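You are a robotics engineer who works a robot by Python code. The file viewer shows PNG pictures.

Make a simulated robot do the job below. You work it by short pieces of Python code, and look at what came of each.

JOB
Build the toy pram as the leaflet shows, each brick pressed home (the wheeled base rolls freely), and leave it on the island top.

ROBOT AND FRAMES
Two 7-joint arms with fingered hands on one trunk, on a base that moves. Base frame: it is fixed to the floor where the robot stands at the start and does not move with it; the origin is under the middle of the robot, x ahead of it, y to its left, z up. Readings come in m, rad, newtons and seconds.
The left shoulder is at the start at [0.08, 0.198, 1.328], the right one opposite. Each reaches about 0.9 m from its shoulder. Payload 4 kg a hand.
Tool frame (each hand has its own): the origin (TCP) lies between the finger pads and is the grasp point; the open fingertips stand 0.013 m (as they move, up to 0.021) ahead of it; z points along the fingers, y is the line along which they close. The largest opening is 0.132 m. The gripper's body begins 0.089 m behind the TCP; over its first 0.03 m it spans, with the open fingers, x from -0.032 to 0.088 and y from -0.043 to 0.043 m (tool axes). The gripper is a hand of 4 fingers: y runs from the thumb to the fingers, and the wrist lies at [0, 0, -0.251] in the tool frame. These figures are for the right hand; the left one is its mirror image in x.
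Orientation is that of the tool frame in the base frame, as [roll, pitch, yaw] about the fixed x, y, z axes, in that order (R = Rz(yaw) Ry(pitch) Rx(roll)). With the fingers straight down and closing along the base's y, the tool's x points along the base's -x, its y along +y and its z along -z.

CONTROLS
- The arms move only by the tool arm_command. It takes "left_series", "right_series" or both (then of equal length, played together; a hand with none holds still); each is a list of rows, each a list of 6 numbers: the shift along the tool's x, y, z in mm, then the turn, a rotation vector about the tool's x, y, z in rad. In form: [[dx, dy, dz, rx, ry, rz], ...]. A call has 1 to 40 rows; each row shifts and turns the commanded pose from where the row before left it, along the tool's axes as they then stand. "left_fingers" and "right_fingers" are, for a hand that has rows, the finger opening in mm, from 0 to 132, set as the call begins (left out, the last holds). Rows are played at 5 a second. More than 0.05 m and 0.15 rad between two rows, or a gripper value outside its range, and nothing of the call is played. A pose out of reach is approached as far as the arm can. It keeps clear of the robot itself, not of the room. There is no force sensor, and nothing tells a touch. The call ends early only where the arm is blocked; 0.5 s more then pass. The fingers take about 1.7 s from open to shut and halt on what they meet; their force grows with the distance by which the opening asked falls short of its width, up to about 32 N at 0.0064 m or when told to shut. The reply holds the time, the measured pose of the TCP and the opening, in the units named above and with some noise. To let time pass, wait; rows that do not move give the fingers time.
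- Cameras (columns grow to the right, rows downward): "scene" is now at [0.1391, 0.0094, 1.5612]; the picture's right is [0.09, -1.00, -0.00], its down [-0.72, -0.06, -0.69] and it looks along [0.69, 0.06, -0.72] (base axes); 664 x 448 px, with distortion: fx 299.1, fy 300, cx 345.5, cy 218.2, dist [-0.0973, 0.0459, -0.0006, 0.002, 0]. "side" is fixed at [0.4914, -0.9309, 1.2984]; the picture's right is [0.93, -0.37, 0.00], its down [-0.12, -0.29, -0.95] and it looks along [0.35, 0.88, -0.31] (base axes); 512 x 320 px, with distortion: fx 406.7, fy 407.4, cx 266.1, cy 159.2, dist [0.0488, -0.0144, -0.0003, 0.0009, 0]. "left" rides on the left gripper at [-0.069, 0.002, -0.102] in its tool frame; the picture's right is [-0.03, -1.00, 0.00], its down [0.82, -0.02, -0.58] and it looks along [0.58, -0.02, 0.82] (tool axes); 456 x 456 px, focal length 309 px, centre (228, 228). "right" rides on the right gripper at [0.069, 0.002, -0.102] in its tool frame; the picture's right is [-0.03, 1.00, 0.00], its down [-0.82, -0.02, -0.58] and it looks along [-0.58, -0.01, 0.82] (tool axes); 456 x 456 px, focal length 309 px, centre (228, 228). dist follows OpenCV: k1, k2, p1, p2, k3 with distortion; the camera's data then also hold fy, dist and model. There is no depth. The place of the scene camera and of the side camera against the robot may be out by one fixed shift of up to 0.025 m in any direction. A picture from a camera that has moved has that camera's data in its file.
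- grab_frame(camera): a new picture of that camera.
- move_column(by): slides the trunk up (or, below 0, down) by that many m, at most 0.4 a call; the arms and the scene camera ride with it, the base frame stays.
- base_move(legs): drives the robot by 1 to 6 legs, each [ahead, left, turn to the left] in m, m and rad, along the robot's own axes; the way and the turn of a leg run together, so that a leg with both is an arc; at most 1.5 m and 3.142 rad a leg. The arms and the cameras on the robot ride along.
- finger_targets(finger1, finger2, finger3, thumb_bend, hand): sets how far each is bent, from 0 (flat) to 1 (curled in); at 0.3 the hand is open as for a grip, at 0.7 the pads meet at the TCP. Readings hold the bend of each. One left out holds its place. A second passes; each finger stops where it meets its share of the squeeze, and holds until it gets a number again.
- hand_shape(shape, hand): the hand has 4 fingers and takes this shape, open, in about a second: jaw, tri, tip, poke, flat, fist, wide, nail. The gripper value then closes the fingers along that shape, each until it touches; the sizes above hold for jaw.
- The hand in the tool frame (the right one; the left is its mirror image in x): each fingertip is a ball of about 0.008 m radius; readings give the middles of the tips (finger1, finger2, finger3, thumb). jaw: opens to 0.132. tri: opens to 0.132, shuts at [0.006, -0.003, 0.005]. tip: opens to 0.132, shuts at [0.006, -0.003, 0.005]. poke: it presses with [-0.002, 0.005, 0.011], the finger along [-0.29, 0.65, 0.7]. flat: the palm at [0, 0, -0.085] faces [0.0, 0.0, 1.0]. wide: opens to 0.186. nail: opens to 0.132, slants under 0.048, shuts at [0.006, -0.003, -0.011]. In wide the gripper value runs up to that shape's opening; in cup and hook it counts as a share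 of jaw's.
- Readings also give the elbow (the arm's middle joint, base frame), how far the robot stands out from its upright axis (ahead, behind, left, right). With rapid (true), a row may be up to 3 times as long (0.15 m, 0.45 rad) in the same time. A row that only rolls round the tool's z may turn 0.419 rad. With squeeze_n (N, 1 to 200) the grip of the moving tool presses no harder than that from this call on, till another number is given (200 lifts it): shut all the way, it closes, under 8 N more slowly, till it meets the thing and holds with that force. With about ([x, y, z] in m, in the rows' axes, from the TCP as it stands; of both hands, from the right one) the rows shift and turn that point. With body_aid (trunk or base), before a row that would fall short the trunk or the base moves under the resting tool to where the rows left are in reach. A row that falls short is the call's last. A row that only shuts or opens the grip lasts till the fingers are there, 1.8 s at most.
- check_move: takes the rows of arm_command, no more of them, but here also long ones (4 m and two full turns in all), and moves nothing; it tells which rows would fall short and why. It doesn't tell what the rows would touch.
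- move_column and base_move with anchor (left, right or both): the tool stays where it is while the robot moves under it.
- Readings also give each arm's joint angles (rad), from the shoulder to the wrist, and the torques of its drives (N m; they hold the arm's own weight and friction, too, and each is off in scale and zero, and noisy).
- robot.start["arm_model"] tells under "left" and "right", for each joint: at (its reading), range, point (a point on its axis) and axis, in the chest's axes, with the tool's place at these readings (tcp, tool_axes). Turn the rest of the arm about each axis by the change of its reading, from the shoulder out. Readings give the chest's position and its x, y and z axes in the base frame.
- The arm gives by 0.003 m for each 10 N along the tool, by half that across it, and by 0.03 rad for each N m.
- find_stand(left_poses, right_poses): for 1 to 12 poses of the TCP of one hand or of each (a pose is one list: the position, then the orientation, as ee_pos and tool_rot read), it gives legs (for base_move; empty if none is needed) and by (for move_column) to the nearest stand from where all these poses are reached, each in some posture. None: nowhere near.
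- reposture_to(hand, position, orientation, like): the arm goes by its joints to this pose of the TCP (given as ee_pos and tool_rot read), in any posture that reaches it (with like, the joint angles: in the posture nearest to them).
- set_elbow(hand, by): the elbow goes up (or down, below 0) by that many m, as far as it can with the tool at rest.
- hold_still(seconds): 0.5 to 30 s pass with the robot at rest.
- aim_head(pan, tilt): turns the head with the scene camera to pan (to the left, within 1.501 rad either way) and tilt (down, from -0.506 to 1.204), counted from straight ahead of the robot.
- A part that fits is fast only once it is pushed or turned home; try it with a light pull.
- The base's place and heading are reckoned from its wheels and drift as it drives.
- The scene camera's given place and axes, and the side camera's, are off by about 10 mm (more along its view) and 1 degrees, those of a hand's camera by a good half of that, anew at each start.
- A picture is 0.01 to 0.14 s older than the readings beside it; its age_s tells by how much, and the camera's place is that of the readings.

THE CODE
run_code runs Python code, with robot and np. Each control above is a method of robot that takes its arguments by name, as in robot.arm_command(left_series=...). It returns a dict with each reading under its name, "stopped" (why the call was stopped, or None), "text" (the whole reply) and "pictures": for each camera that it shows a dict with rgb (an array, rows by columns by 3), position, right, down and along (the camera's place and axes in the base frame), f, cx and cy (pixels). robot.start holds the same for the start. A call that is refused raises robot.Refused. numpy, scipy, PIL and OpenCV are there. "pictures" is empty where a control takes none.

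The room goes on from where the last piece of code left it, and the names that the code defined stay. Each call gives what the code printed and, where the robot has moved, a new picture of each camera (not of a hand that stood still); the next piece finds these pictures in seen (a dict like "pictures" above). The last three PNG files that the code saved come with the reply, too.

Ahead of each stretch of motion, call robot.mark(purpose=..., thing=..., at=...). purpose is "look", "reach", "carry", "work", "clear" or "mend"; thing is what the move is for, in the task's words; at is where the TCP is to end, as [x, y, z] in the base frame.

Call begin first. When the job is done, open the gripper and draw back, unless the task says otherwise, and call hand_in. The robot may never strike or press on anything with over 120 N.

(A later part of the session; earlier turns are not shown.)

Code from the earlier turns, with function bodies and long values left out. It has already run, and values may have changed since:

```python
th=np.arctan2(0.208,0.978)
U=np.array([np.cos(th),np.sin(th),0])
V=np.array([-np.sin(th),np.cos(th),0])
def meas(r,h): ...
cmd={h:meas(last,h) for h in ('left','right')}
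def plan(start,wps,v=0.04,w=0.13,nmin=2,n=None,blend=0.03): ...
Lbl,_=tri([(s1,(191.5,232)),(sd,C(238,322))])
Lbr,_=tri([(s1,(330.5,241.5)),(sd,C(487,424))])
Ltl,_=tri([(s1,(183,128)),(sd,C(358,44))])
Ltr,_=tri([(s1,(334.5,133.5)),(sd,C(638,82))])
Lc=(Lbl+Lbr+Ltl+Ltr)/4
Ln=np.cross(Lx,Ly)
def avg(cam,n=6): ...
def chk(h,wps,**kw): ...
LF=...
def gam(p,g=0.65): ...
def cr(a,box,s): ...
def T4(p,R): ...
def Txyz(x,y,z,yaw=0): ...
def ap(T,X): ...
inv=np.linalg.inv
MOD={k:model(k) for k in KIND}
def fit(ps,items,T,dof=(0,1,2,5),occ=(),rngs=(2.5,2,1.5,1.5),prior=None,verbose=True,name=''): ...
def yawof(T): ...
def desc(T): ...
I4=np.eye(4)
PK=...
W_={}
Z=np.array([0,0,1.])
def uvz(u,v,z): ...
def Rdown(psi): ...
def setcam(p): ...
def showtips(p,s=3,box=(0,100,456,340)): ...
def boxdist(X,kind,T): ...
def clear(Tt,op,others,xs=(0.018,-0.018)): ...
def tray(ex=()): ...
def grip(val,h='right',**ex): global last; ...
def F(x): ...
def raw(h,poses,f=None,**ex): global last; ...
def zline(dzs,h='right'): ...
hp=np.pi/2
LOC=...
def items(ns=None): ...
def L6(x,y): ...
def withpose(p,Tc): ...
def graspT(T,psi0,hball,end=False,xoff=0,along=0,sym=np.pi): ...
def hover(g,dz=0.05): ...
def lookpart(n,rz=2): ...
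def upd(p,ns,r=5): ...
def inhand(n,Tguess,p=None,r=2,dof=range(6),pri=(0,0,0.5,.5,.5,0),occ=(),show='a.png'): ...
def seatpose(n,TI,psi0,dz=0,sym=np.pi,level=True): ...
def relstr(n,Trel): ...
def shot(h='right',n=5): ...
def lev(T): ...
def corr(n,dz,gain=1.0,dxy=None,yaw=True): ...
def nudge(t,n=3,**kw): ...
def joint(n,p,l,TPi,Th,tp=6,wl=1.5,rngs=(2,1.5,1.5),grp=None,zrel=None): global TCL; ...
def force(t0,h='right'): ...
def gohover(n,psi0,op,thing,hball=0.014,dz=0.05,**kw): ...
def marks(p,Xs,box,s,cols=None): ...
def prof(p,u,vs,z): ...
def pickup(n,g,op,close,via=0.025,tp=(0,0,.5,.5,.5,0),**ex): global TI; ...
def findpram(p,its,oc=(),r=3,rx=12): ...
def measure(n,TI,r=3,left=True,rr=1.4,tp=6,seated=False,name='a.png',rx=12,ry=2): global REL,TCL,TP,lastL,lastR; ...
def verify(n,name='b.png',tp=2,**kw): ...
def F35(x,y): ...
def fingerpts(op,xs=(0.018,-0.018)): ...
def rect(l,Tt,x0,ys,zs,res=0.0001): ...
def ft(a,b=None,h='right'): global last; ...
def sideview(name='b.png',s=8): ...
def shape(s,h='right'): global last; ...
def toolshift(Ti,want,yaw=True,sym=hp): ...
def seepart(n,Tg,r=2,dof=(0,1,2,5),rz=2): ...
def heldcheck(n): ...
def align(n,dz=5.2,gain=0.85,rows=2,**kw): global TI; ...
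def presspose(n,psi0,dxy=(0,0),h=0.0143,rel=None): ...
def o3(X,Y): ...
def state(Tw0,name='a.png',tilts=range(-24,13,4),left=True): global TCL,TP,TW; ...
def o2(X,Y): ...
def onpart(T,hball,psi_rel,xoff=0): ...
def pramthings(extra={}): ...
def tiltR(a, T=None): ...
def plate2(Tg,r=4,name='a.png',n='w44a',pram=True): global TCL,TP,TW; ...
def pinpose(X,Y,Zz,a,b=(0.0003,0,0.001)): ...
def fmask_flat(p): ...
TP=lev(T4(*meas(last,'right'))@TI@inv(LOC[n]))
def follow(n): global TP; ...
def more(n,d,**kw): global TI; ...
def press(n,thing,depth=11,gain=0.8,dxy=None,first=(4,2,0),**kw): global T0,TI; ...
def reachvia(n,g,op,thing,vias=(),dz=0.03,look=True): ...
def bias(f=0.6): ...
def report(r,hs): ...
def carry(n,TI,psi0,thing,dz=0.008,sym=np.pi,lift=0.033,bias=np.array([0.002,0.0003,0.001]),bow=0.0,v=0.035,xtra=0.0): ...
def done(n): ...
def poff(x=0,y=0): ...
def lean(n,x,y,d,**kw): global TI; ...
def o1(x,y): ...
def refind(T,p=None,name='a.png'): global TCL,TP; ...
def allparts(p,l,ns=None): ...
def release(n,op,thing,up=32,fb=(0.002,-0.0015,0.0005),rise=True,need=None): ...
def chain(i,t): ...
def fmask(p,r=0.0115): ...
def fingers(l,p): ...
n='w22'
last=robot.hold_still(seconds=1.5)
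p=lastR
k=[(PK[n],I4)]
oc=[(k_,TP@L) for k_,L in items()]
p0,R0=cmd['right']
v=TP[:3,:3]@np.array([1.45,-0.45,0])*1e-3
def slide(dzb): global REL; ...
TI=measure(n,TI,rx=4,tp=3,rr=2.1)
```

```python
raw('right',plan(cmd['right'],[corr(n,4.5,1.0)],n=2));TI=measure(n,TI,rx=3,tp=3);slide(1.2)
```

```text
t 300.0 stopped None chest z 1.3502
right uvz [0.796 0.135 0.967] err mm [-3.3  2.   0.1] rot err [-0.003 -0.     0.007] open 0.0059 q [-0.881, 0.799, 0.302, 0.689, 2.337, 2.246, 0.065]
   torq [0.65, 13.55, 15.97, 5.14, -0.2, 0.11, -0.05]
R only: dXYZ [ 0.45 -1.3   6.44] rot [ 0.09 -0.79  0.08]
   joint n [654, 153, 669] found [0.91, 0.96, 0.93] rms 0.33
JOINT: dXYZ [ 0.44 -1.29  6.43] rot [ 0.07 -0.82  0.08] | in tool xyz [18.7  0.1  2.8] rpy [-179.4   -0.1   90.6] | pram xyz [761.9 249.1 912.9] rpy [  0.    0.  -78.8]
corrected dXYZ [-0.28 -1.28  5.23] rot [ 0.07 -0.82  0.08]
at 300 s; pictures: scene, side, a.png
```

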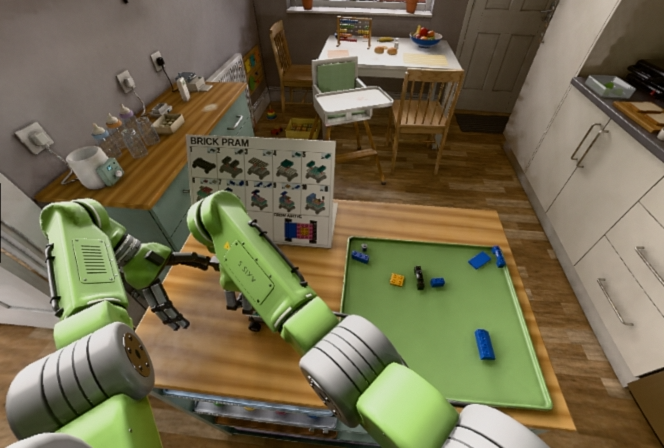

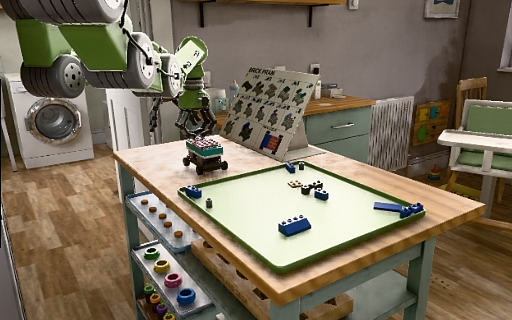

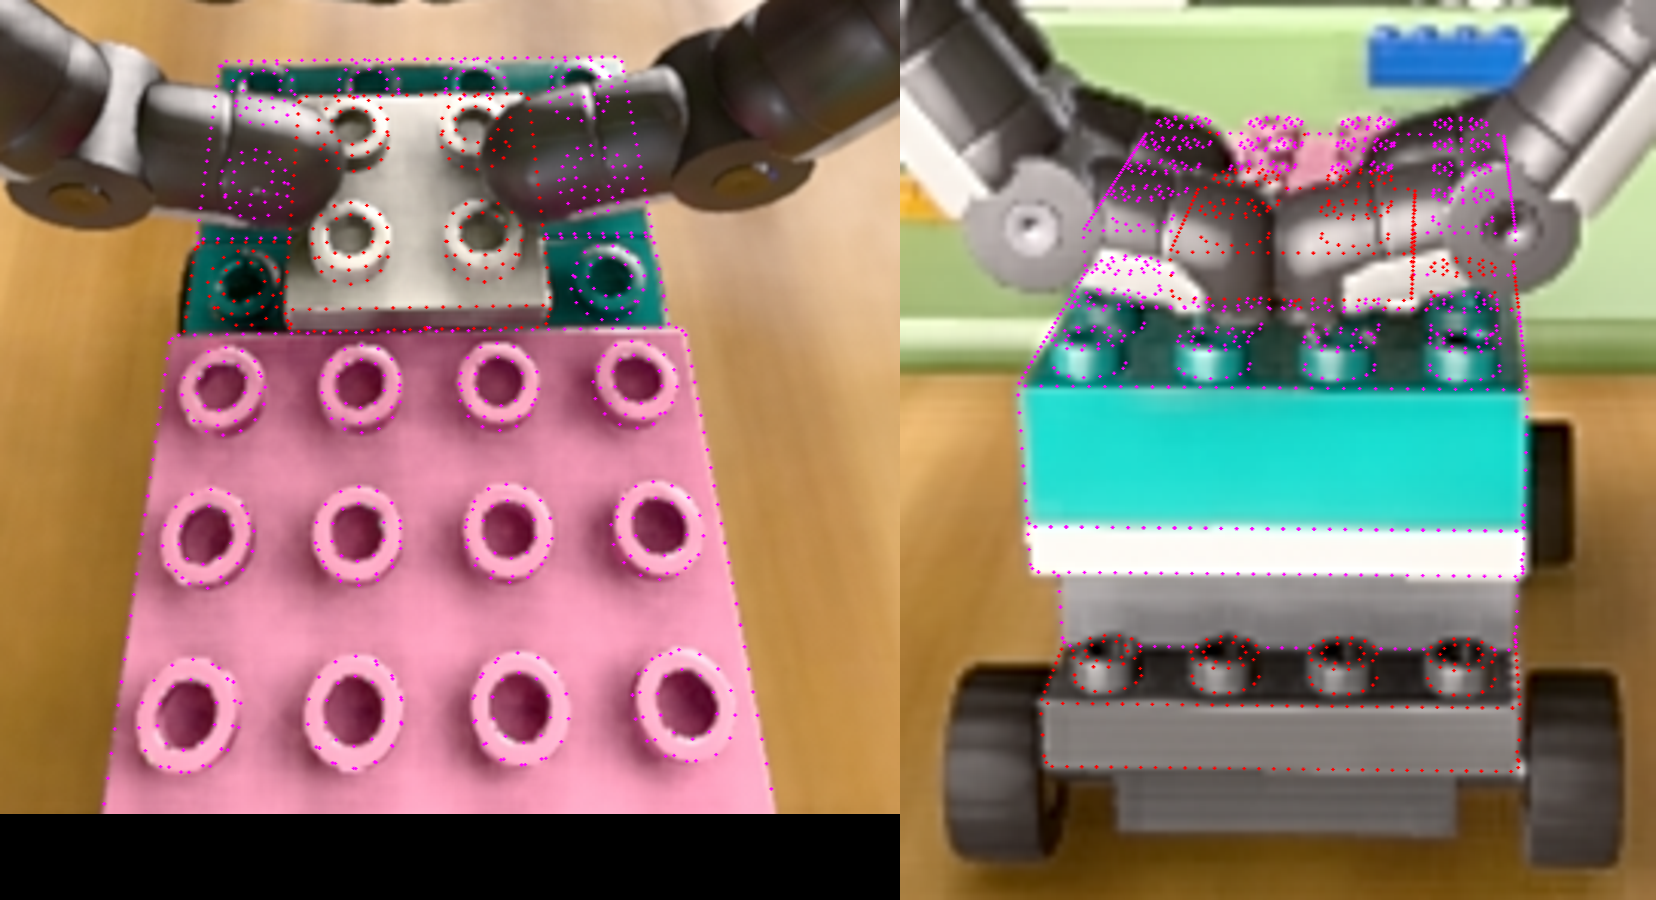

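```python
robot.mark(purpose='work',thing='white 2x2 plate',at=F(corr(n,0)[0]));T0=list(last['right_joint torques'])
raw('right',[corr(n,d,1.0,(-0.45,-y)) for d,y in ((4.3,0.5),(3.2,1.0),(1.5,1.3),(-1,1.2),(-4,1.0),(-6.5,1.0))]);print('F',force(T0),last['right_fingertips'])
verify(n,rx=5,tp=2)
```

```text
t 301.5 stopped None chest z 1.348
right uvz [0.799 0.135 0.96 ] err mm [-2.1  2.5  5.1] rot err [-0.004 -0.     0.001] open 0.0069 q [-0.88, 0.817, 0.272, 0.681, 2.354, 2.211, 0.093]
   torq [0.64, 9.91, 11.86, 3.27, -0.29, 0.11, -0.11]
F 6.979641640088006 [[0.0175, 0.0181, -0.0108], [-0.0179, 0.0057, -0.0113], [-0.0176, -0.0054, -0.0108], [0.0175, -0.0142, -0.0105]]
R only: dXYZ [0.06 0.03 0.15] rot [ 0.01 -0.06  0.01]
   joint n [665, 136, 629, 7] found [0.92, 0.97, 0.94, 1.0] rms 0.33
JOINT: dXYZ [0.29 0.04 0.53] rot [ 0.02 -0.18  0.03] | in tool xyz [18.1  1.   2.6] rpy [180.   -0.1  90. ] | pram xyz [761.8 249.4 912.3] rpy [  0.    0.  -78.6]
at 302 s; pictures: scene, right, side, b.png
```

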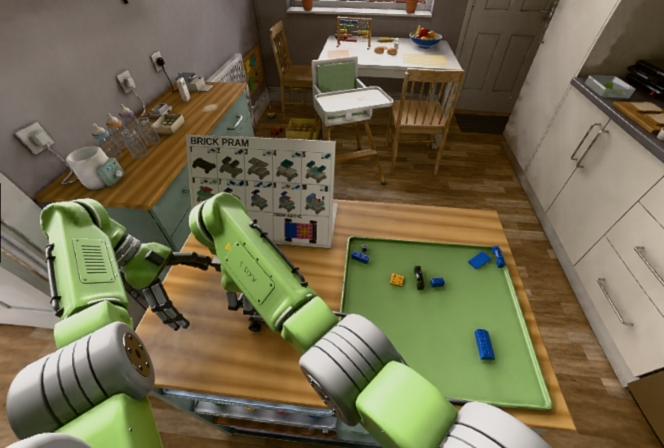

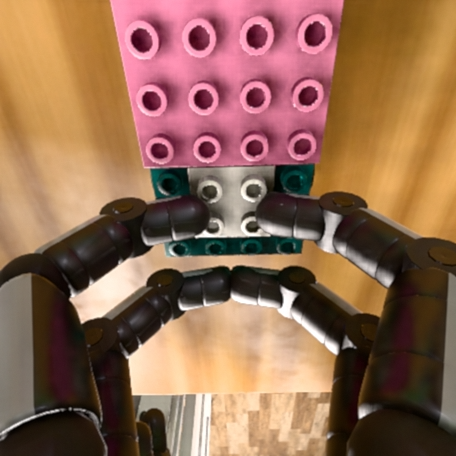

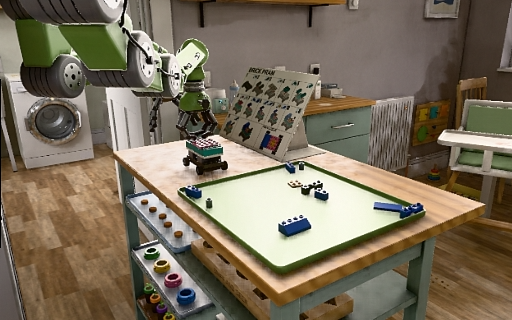

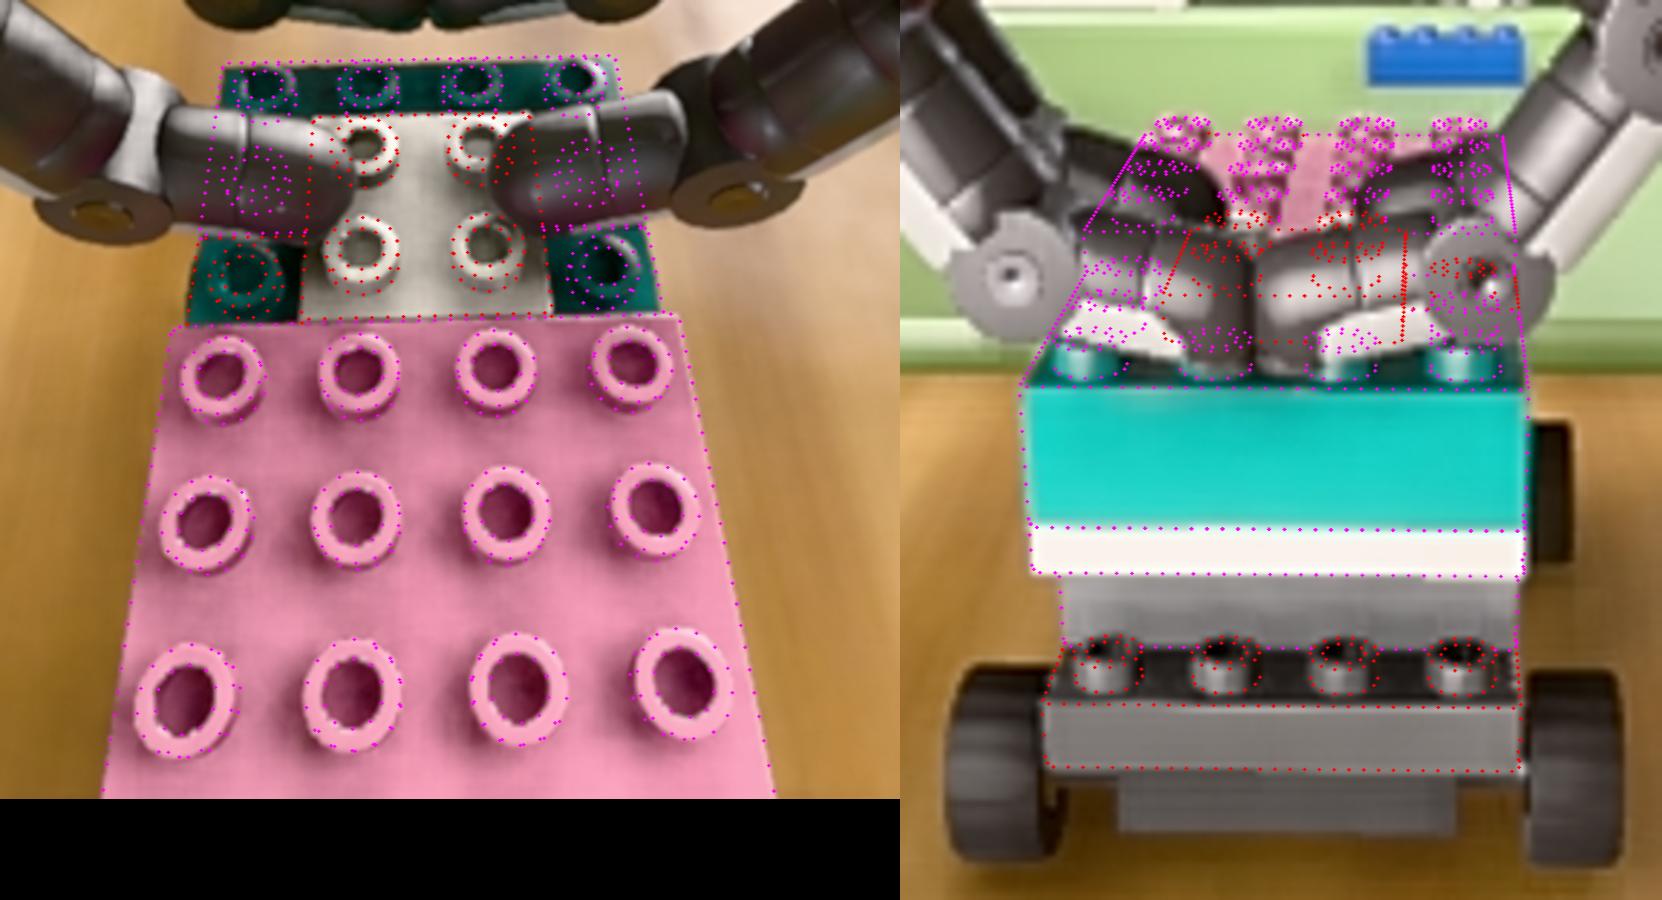

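```python
import inspect
for k,v in LOC.items(): print(k,PK[k],np.round(v[:3,3]*1000,1),round(np.degrees(yawof(v))), {a:b for a,b in MOD[PK[k]].items() if np.isscalar(b)})
print(MOD['cyl'].keys())
for k,v in W_.items(): print(k,desc(v))
import os,glob
print(glob.glob('*.png'), os.getcwd())
```

```text
base base [ 0.   0.  -9.6] 0 {'h': 0.0096}
greyA b24 [-32.   0.   0.] 90 {'h': 0.0192}
greyB b24 [32.  0.  0.] -90 {'h': 0.0192}
w44a p44 [-32.    0.   19.2] 0 {'h': 0.0064}
w44b p44 [32.   0.  19.2] 90 {'h': 0.0064}
tealD b24 [ 0.  16.  25.6] 180 {'h': 0.0192}
tealB b24 [  0.  -16.   25.6] 0 {'h': 0.0192}
tealA b24 [-48.    0.   25.6] -90 {'h': 0.0192}
tealC b24 [48.   0.  25.6] 90 {'h': 0.0192}
pink p44 [16.   0.  44.8] 90 {'h': 0.0064}
w22 p22 [-32.    0.   44.8] -90 {'h': 0.0064}
b13a b13 [-40.   24.   44.8] 0 {'h': 0.0192}
b13b b13 [-40.  -24.   44.8] 0 {'h': 0.0192}
b12 b12 [-56.    0.   44.8] 90 {'h': 0.0192}
barch arch [-24.   0.  64.] 90 {'h': 0.0192}
slope slope [-48.   0.  64.] -90 {'h': 0.0192}
yel p22 [16.   0.  51.2] 0 {'h': 0.0064}
tile tile [-32.    0.   83.2] 90 {'h': 0.0064}
cylA cyl [56.  24.  44.8] 0 {'h': 0.0192}
cylB cyl [ 56.  -24.   44.8] 0 {'h': 0.0192}
karch arch [56.  0. 64.] 90 {'h': 0.0192}
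dict_keys(['X', 'T', 'tag', 'box', 'cyl', 'h'])
tile xyz [1080.  -220.2  884.9] rpy [  0.    0.  140.3]
w22 xyz [1009.6 -230.6  884.9] rpy [   0.     0.  -124.9]
yel xyz [947.   -7.1 884.9] rpy [  0.    0.  -90.4]
b12 xyz [ 966.2 -111.8  884.9] rpy [  0.    0.  -67.3]
karch xyz [967.5 -62.1 884.9] rpy [ 0.   0.  16.7]
slope xyz [ 833.7 -232.3  884.9] rpy [ 0.   0.  13.6]
cylB xyz [695.3 -50.2 884.9] rpy [  0.    0.  -77.3]
b13a xyz [985.1 105.4 884.9] rpy [  0.    0.  -97.6]
cylA xyz [1021.8  104.3  884.9] rpy [  0.    0.  -72.7]
b13b xyz [678.2  32.4 884.9] rpy [  0.    0.  -65.8]
barch xyz [1104.6 -271.   884.9] rpy [ 0.   0.  12.6]
['r.png', 'a.png', 'base1.png', 'c.png', 's.png', 'l.png', 'b241.png', 'b.png', 'b242.png'] /workdir/runs/start0
at 302 s; pictures: none, as the robot has not moved
```

```python
n='w22'
robot.mark(purpose='work',thing='small white plate',at=F(meas(last,'right')[0]))
more(n,4.5,tp=1)
```

```text
t 302.2 stopped None chest z 1.3487
right uvz [0.799 0.134 0.959] err mm [-1.   1.5  8.7] rot err [-0.004 -0.002  0.001] open 0.0078 q [-0.88, 0.82, 0.265, 0.681, 2.361, 2.201, 0.098]
   torq [1.27, 7.52, 8.09, 2.01, -0.26, -0.29, -0.13]
F 12.314706972638607 [[0.0175, 0.0181, -0.0108], [-0.0179, 0.0057, -0.0113], [-0.0176, -0.0054, -0.0108], [0.0175, -0.0142, -0.0105]]
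R only: dXYZ [0.4  0.04 0.42] rot [ 0.15 -0.63 -0.04]
   joint n [667, 131, 638, 6] found [0.9, 0.97, 0.93, 1.0] rms 0.34
JOINT: dXYZ [0.43 0.07 0.46] rot [ 0.14 -0.6  -0.06] | in tool xyz [18.2  1.3  1.8] rpy [-179.6   -0.1   90. ] | pram xyz [762.6 248.3 912.2] rpy [  0.    0.  -78.6]
at 302 s; pictures: scene, side, b.png
```

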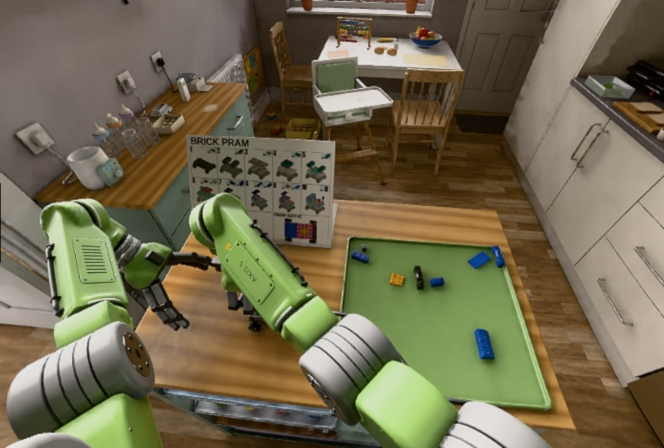

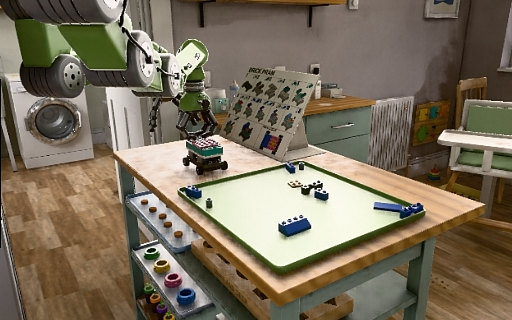

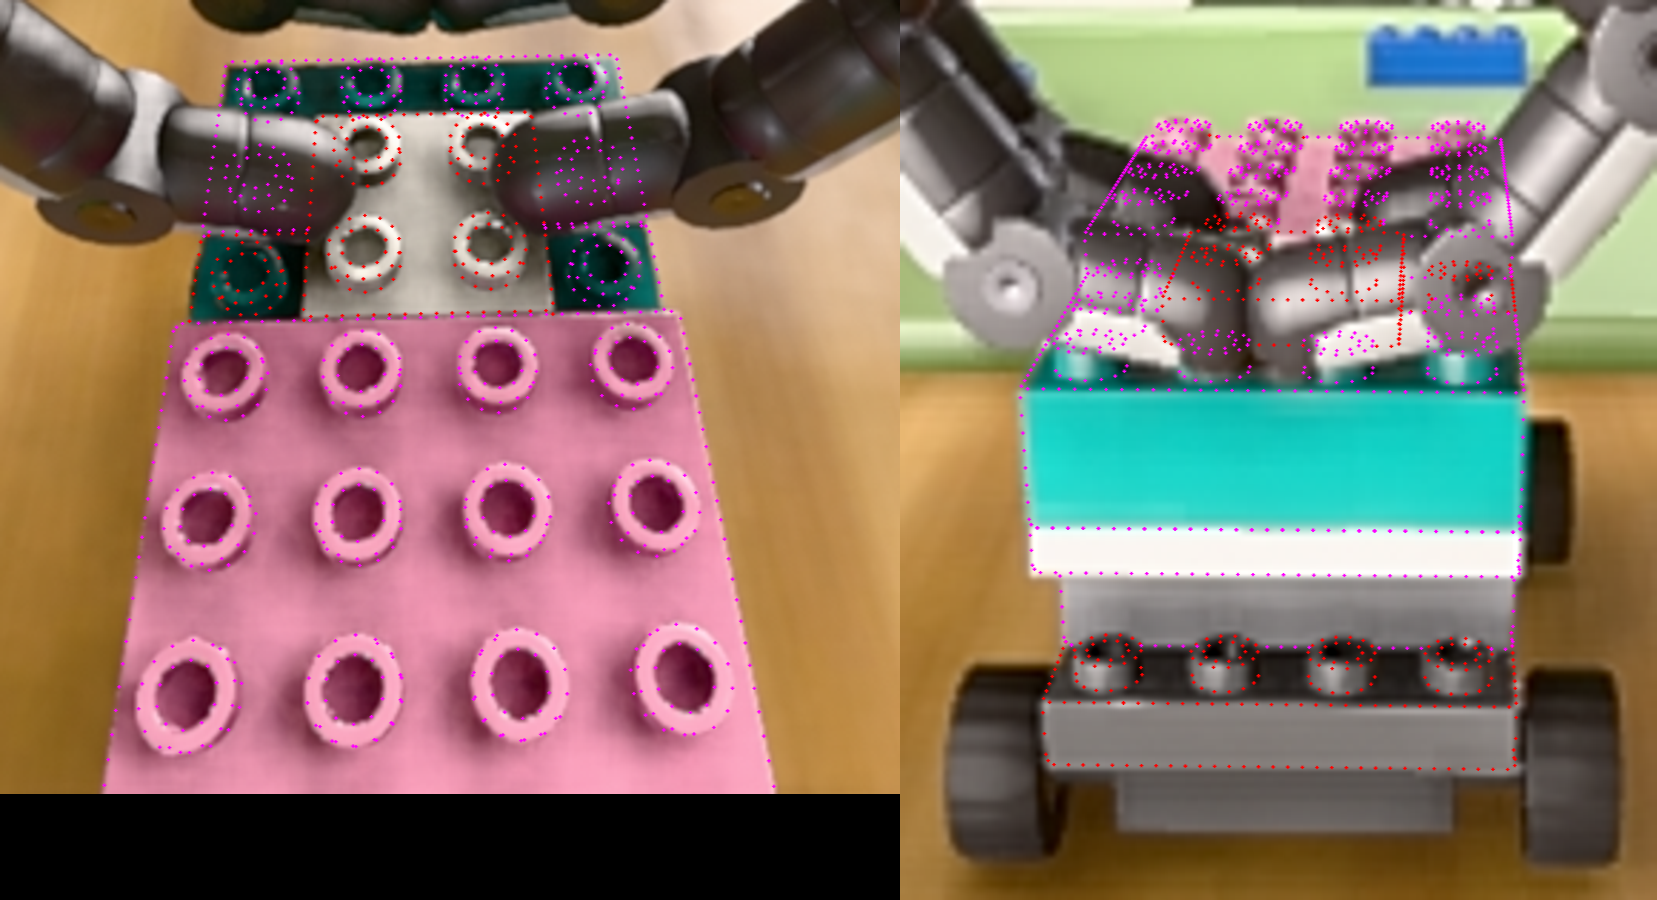

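```python
ok=release(n,34,'small white plate',up=30,need=21)
print(ok)
if ok: verify(n,rx=6,tp=1)
```

```text
t 303.2 stopped None chest z 1.3422
right uvz [0.8   0.134 0.961] err mm [-1.6  1.7  1.1] rot err [-0.003  0.002  0.003] open 0.0063 q [-0.876, 0.815, 0.269, 0.709, 2.33, 2.253, 0.061]
   torq [1.6, 12.56, 15.94, 5.15, -0.42, -0.16, -0.04]
t 305.3 stopped None chest z 1.3424
right uvz [0.8   0.134 0.961] err mm [-1.9  1.8  0.1] rot err [-0.003  0.002  0.003] open 0.0355 q [-0.878, 0.812, 0.274, 0.712, 2.328, 2.257, 0.061]
   torq [0.35, 12.75, 16.43, 5.55, -0.4, 0.28, -0.13]
tips [ 24.9  24.4 -25.  -25.3]
t 306.5 stopped None chest z 1.3424
right uvz [0.8   0.133 0.991] err mm [-0.8  0.6  0. ] rot err [-0.003  0.002  0.003] open 0.0355 q [-0.878, 0.813, 0.346, 0.7, 2.258, 2.361, -0.009]
   torq [0.91, 13.56, 16.08, 4.85, -0.23, 0.03, -0.03]
True
R only: dXYZ [0.4  0.03 0.57] rot [ 0.05 -0.35  0.15]
   joint n [777, 196, 1013, 170] found [0.97, 0.98, 0.97, 0.97] rms 0.31
JOINT: dXYZ [ 0.14  0.05 -0.  ] rot [ 0.26 -0.26  0.02] | in tool xyz [17.9  0.7 33.4] rpy [-179.9   -0.4   90.3] | pram xyz [764.2 247.5 912.8] rpy [  0.    0.  -78.9]
at 307 s; pictures: scene, right, side, b.png
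```

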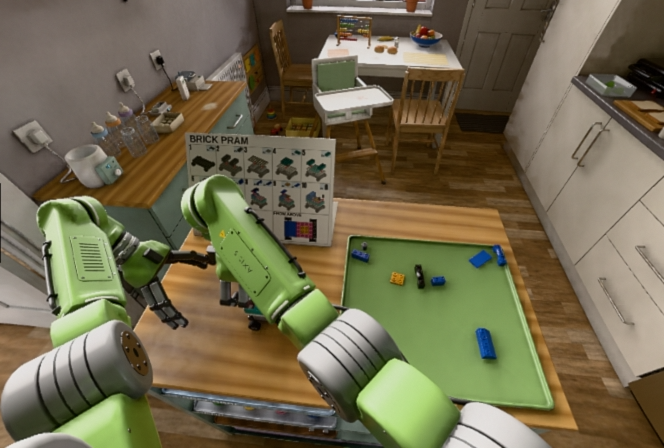

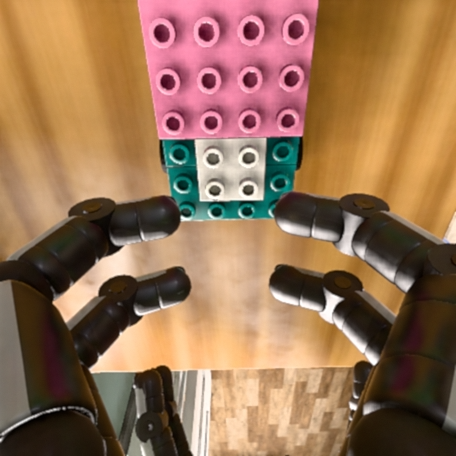

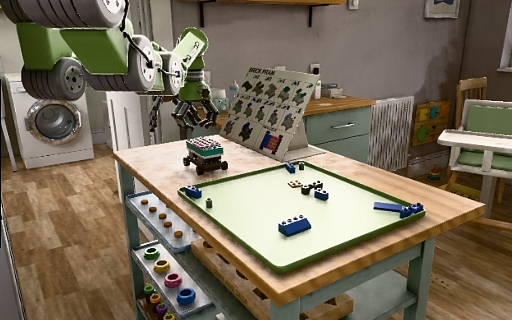

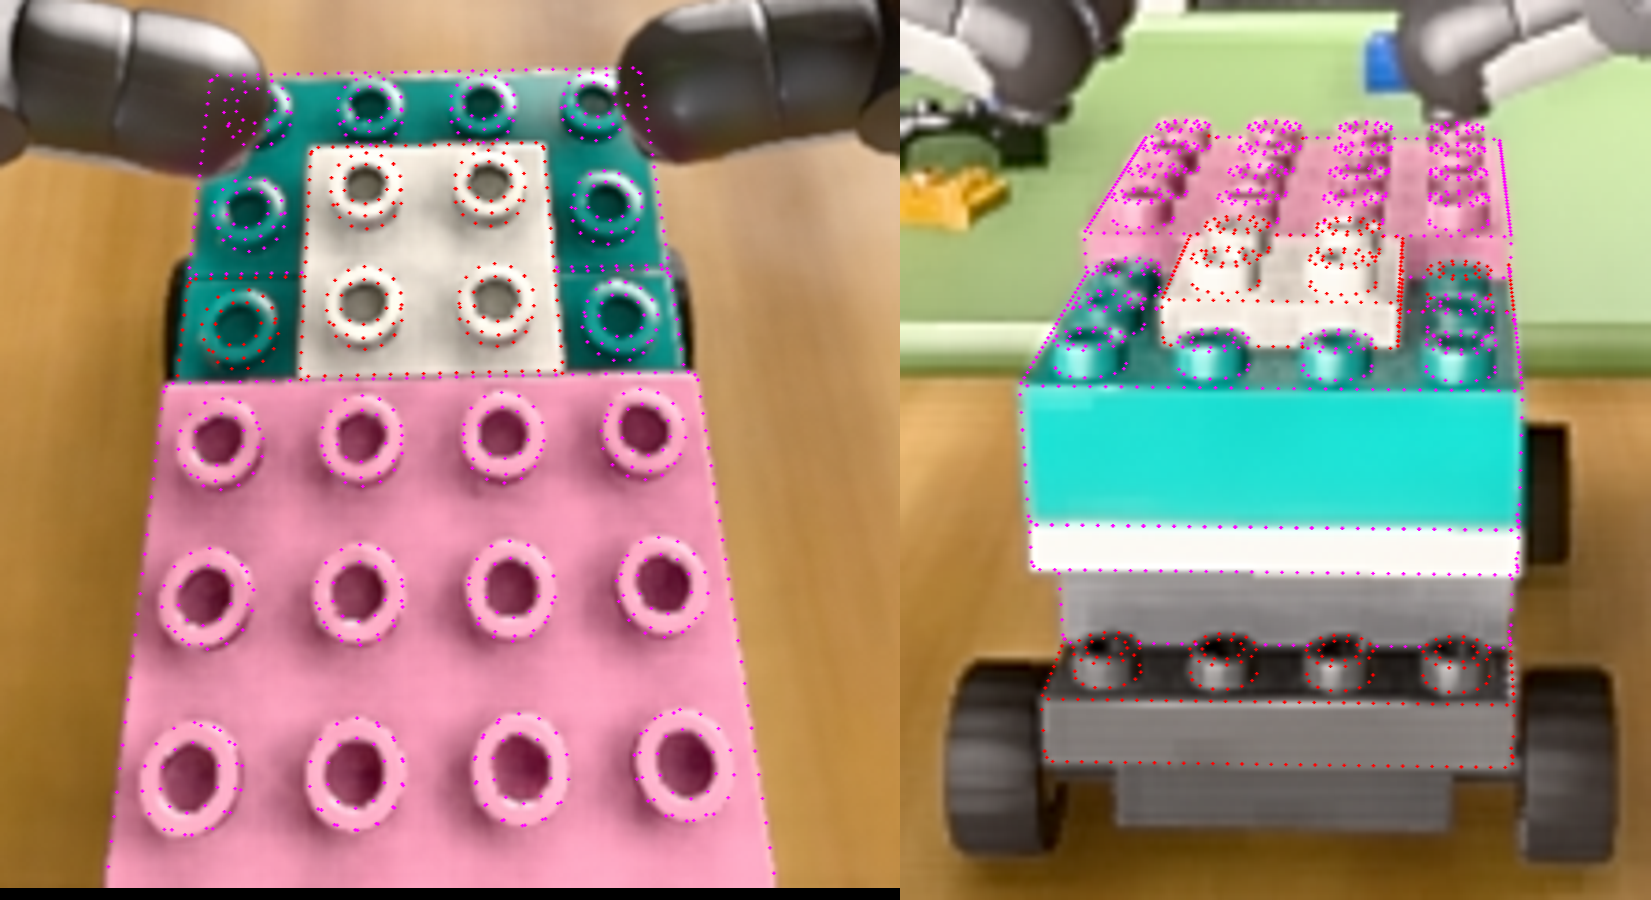

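```python
done('w22')
import cv2
from PIL import Image
s=avg('scene',8)
def backs(s,px,z):
    K=np.array([[s['f'],0,s['cx']],[0,s.get('fy',s['f']),s['cy']],[0,0,1]]);x=cv2.undistortPoints(np.array([[px]],float),K,np.array(s['dist'],float))[0,0]
    d=np.array(s['right'])*x[0]+np.array(s['down'])*x[1]+np.array(s['along']);P=np.array(s['position'])+d*(z-s['position'][2])/d[2];return np.round([P@U,P@V,P[2]],3)
for px in [(331,247),(337,205),(347,238),(360,257),(364,248),(497,256),(480,259),(503,246)]: print(px,backs(s,px,0.89))
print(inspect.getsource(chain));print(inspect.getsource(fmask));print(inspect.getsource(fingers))
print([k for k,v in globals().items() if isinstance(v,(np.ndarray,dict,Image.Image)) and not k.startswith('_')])
```

```text
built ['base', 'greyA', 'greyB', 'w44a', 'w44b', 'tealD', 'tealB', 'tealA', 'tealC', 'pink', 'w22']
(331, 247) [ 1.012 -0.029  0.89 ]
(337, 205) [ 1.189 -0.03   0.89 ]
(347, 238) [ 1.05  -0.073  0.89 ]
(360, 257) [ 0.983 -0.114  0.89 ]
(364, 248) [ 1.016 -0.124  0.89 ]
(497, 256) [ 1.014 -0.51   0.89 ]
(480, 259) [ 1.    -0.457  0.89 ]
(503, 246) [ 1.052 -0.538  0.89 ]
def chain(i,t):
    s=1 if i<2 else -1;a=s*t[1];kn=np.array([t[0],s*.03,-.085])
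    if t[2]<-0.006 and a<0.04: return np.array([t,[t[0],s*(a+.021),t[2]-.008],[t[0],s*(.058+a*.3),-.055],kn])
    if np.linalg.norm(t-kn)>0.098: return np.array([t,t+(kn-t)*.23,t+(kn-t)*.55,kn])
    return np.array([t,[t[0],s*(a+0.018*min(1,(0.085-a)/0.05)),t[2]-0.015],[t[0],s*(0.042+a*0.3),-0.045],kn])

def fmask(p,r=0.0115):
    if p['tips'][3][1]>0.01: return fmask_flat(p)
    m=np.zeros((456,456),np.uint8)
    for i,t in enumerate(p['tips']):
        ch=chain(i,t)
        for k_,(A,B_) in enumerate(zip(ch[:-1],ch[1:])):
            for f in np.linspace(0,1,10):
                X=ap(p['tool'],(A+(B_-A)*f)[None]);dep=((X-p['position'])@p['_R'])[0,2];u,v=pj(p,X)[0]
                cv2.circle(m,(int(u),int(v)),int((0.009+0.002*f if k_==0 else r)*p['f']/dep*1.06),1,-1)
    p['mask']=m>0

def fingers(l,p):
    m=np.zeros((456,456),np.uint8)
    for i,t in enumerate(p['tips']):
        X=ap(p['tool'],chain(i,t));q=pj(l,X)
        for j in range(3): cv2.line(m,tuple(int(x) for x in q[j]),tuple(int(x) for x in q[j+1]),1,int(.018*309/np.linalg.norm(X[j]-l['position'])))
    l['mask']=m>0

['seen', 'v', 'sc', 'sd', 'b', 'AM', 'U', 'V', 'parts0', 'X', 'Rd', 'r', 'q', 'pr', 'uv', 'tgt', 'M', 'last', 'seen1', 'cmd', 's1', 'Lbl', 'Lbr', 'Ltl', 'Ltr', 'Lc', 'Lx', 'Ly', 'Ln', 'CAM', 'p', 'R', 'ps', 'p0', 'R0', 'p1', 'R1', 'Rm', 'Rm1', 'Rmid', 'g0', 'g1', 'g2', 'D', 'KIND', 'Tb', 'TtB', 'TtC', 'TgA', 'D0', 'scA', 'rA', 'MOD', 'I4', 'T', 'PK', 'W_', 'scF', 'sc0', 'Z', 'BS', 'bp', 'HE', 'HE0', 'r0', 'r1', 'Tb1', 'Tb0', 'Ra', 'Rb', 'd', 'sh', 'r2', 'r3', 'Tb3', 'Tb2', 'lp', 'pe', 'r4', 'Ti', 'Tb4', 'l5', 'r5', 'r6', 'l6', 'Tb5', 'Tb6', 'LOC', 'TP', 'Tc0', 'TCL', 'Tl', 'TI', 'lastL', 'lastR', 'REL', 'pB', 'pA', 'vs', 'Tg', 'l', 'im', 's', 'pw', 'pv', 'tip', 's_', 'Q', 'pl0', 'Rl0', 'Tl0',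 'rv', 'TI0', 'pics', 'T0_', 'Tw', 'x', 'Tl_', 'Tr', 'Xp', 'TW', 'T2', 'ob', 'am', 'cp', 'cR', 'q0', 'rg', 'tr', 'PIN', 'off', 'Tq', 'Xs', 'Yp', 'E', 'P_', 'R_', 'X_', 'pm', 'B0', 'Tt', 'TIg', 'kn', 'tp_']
at 307 s; pictures: none, as the robot has not moved
```

```python
cands={}
def addc(name,o):
    if isinstance(o,dict):
        if 'rgb' in o and 'position' in o: cands[name]=o
        else:
            for k,v in o.items():
                if isinstance(v,dict): addc(name+'.'+str(k),v)
    elif isinstance(o,list):
        for i,v in enumerate(o):
            if isinstance(v,dict): addc(name+'[%d]'%i,v)
for k,v in list(globals().items()):
    if k!='cands' and not k.startswith('_'): addc(k,v)
res=[]
for k,o in cands.items():
    d=Lc-np.array(o['position']);z=d@np.array(o['along'])
    if z<=0: continue
    x=d@np.array(o['right'])/z*o['f']+o['cx'];y=d@np.array(o['down'])/z*o['f']+o['cy']
    H,Wd=np.asarray(o['rgb']).shape[:2]
    if 0<x<Wd and 0<y<H: res.append((round(o['f']/z*abs(d@Ln)/np.linalg.norm(d)),k,round(x),round(y)))
print(sorted(res)[::-1][:10])
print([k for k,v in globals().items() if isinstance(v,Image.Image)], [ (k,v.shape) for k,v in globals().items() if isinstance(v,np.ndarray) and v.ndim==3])
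print(glob.glob('/workdir/runs/start0/*'))
```

```text
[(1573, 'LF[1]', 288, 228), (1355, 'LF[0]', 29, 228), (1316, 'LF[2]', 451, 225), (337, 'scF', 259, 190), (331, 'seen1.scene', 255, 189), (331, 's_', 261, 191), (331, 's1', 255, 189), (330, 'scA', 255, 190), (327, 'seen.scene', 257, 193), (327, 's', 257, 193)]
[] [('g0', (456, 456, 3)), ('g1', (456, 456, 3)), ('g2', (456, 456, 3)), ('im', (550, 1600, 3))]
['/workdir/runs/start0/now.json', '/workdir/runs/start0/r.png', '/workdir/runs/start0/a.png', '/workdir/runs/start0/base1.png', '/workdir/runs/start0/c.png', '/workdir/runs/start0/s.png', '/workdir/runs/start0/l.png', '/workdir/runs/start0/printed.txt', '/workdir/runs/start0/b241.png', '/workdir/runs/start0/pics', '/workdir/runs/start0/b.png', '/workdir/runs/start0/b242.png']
at 307 s; pictures: none, as the robot has not moved
```

```python
o=LF[1];print(np.asarray(o['rgb']).shape)
def prj(o,X):
    d=X-np.array(o['position']);z=d@np.array(o['along']);return np.c_[d@np.array(o['right'])/z*o['f']+o['cx'],d@np.array(o['down'])/z*o['f']+o['cy']]
C=np.array([Ltl,Ltr,Lbr,Lbl]);ims=[]
for o in LF:
    q=prj(o,C).astype(np.float32);Hm=cv2.getPerspectiveTransform(q,np.float32([[40,40],[1640,40],[1640,1340],[40,1340]]))
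    ims.append(cv2.warpPerspective(np.asarray(o['rgb']).astype(np.uint8),Hm,(1700,1400),flags=cv2.INTER_CUBIC))
for i,nm in enumerate('abc'): Image.fromarray(ims[i][480:]).save(nm+'.png')
```

```text
(456, 456, 3)
at 307 s; pictures: a.png, b.png, c.png
```

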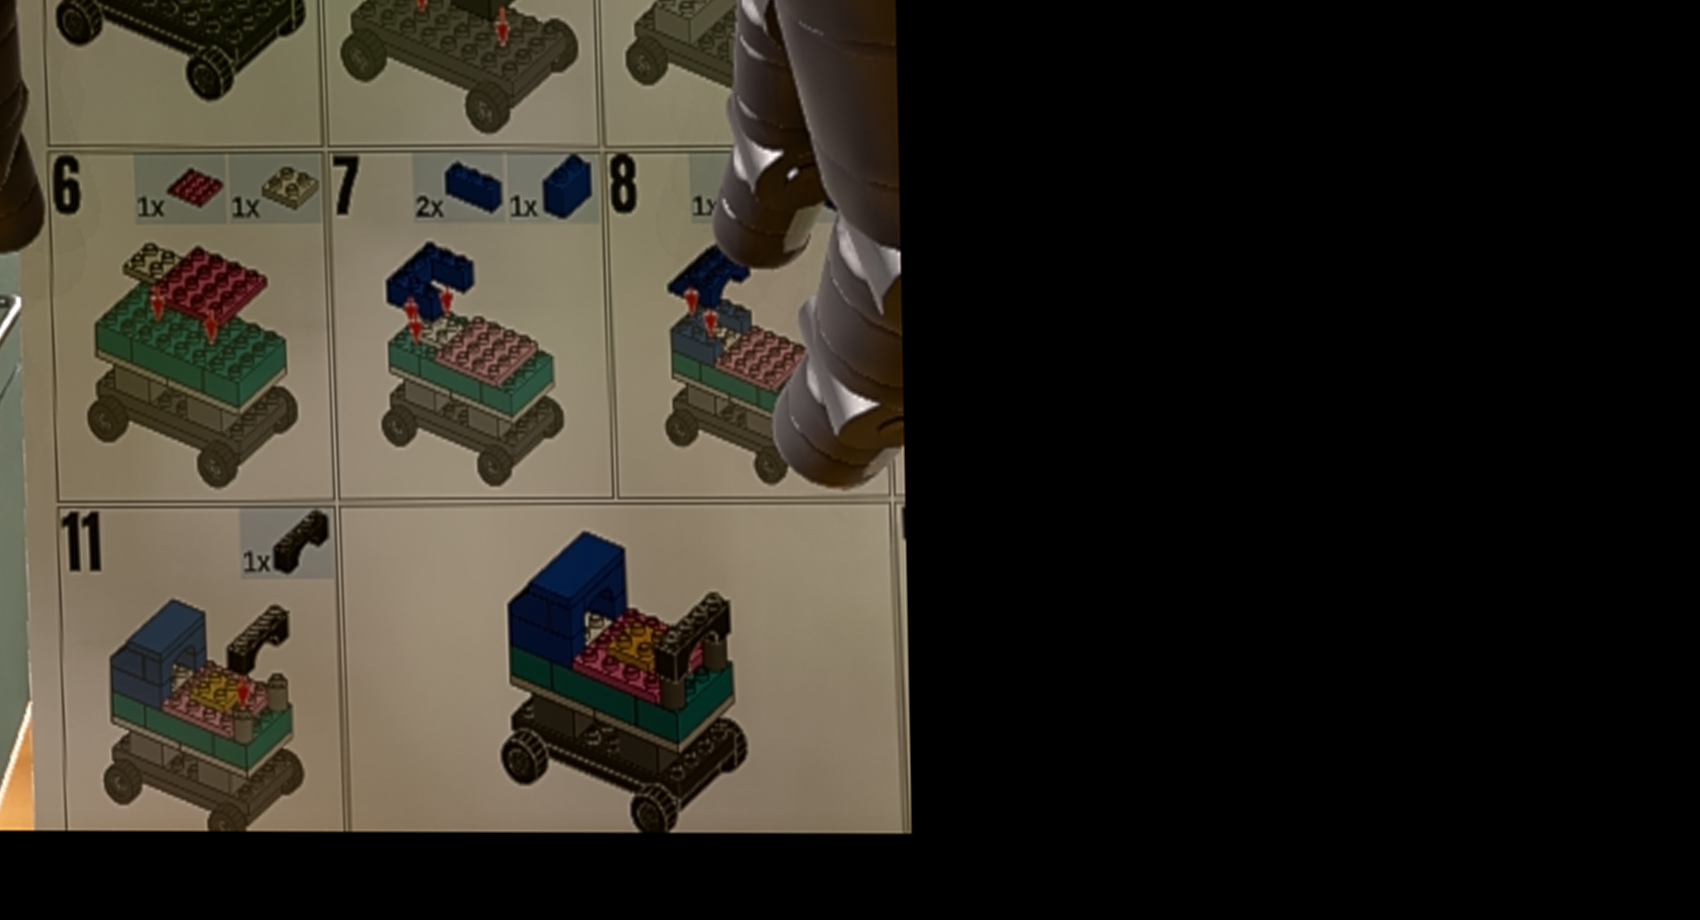

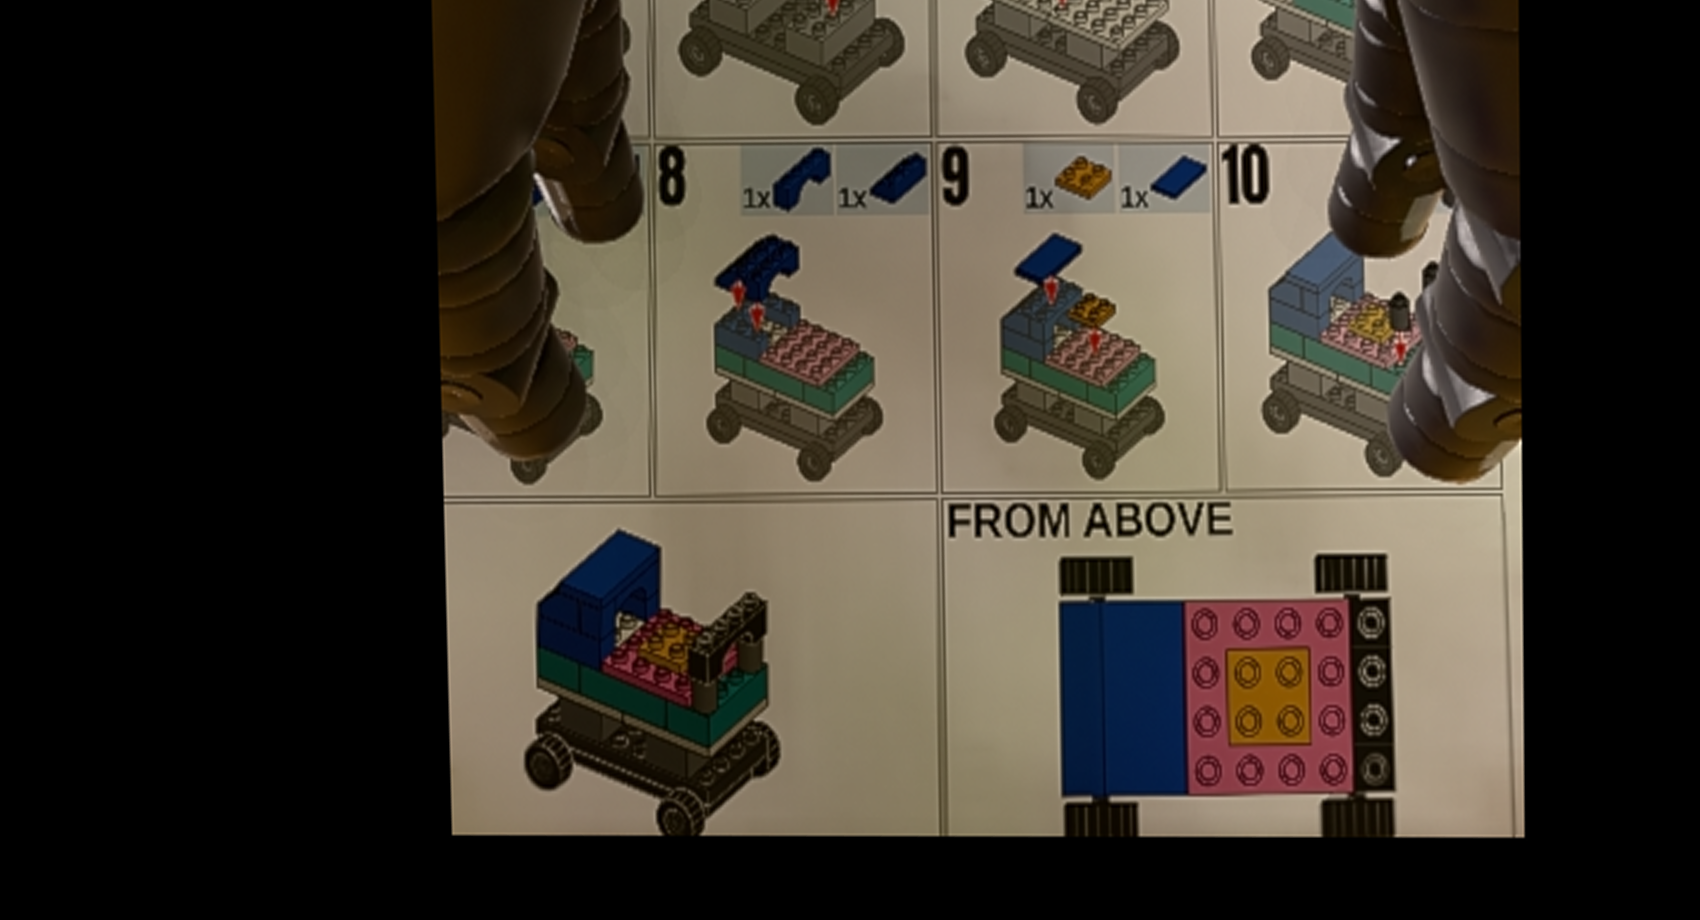

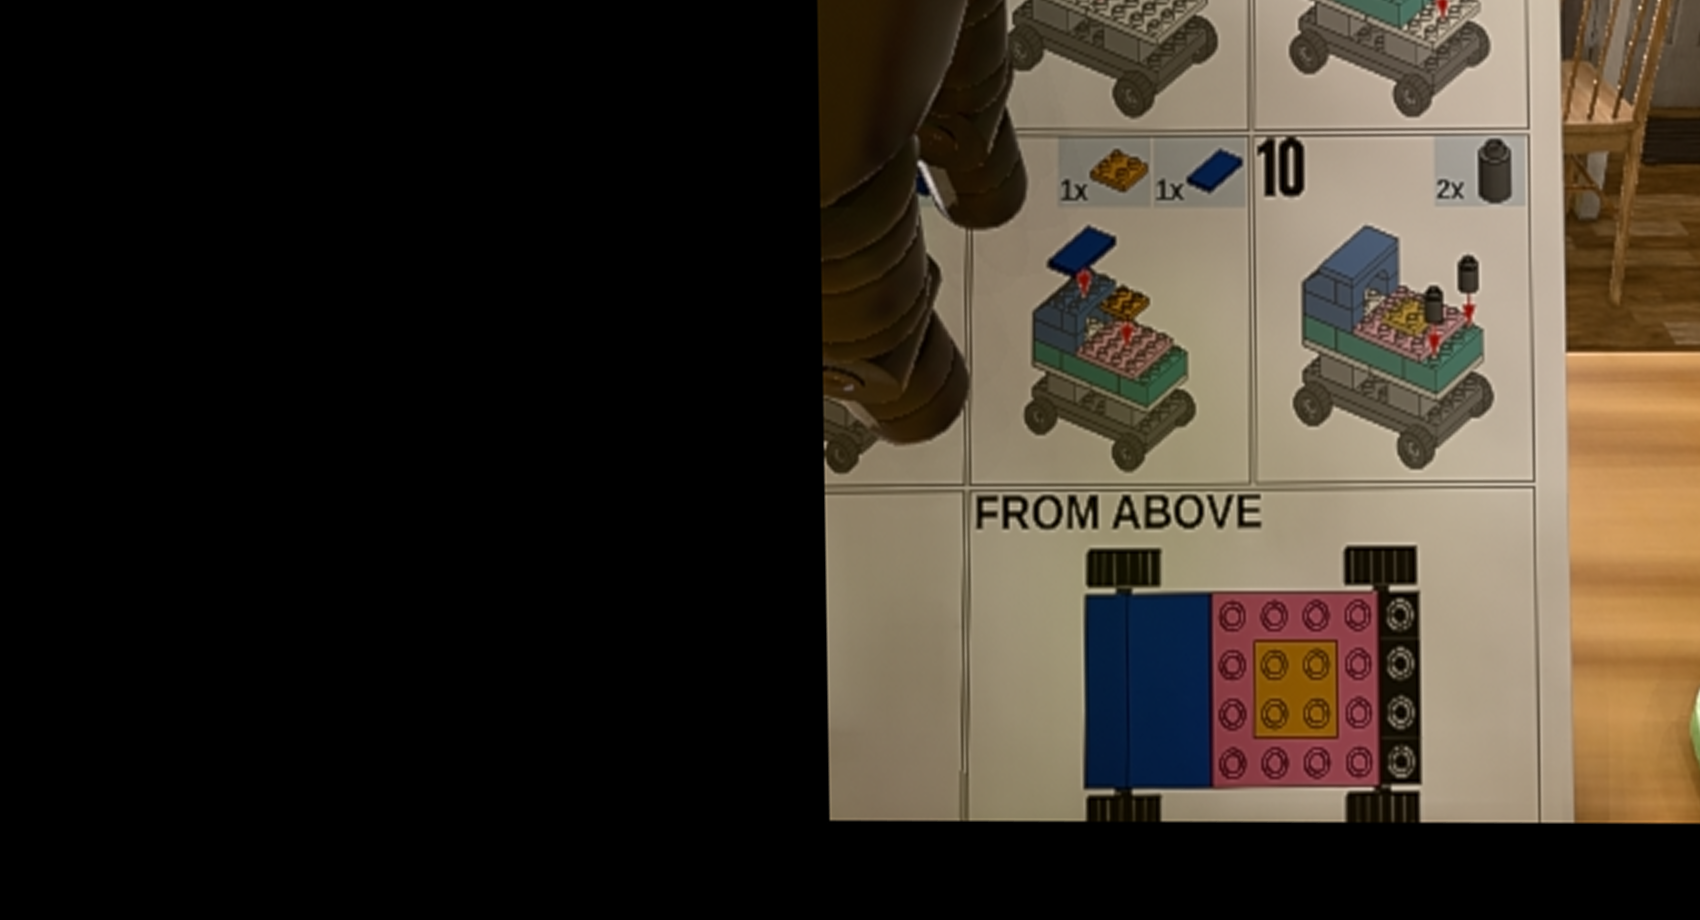

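```python
n='b13a'
g=graspT(W_[n],hp,0.0197);print(uvz if False else '',g[0]@U,g[0]@V,g[0][2],np.degrees(np.arctan2(-g[1][1,0],-g[1][0,0])-th))
print('clear',clear(T4(*g),0.030,tray([n])))
via=(0.91*U-0.05*V+np.array([0,0,0.975]),Rdown(np.radians(76)))
print(chk('right',[via,hover(g,0.03),g]))
# seat check
TIg=inv(T4(*g))@W_[n];t=seatpose(n,TIg,hp,0);print('seat uvz',t[0]@U,t[0]@V,t[0][2],clear(T4(*t),0.014,pramthings()),clear(T4(*t),0.028,pramthings()))
print(chk('right',[hover(t,0.03),hover(t,-0.008)]))
robot.mark(purpose='reach',thing='blue 1x3 brick',at=F(g[0]))
shape('jaw')
res=reachvia(n,g,30,'blue 1x3 brick',[via],dz=0.03)
```

```text
0.9854327009019379 -0.10179729924651539 0.9096121819388435 70.41112939154952
clear [(0.9, 'cylA'), (74.6, 'yel'), (121.3, 'karch')]
(11, 'every row is in reach')
seat uvz 0.8235696935247657 0.12270377414946067 0.9822660255441822 [(1.3, 'w22'), (5.2, 'pink'), (7.7, 'tealA')] [(1.5, 'w22'), (6.1, 'pink'), (7.8, 'tealA')]
(4, 'every row is in reach')
t 307.4 None jaw [[0.0184, 0.0722, 0.0051], [-0.0184, 0.0719, 0.0057], [-0.0179, -0.0743, 0.0046], [0.0186, -0.0731, 0.0052]] [0.31, 0.31, 0.31, 0.32] 0.1253 z 0.9907
(11, 'every row is in reach')
path clear (3.1, 'pink')
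at 308 s; pictures: scene, right, side
```

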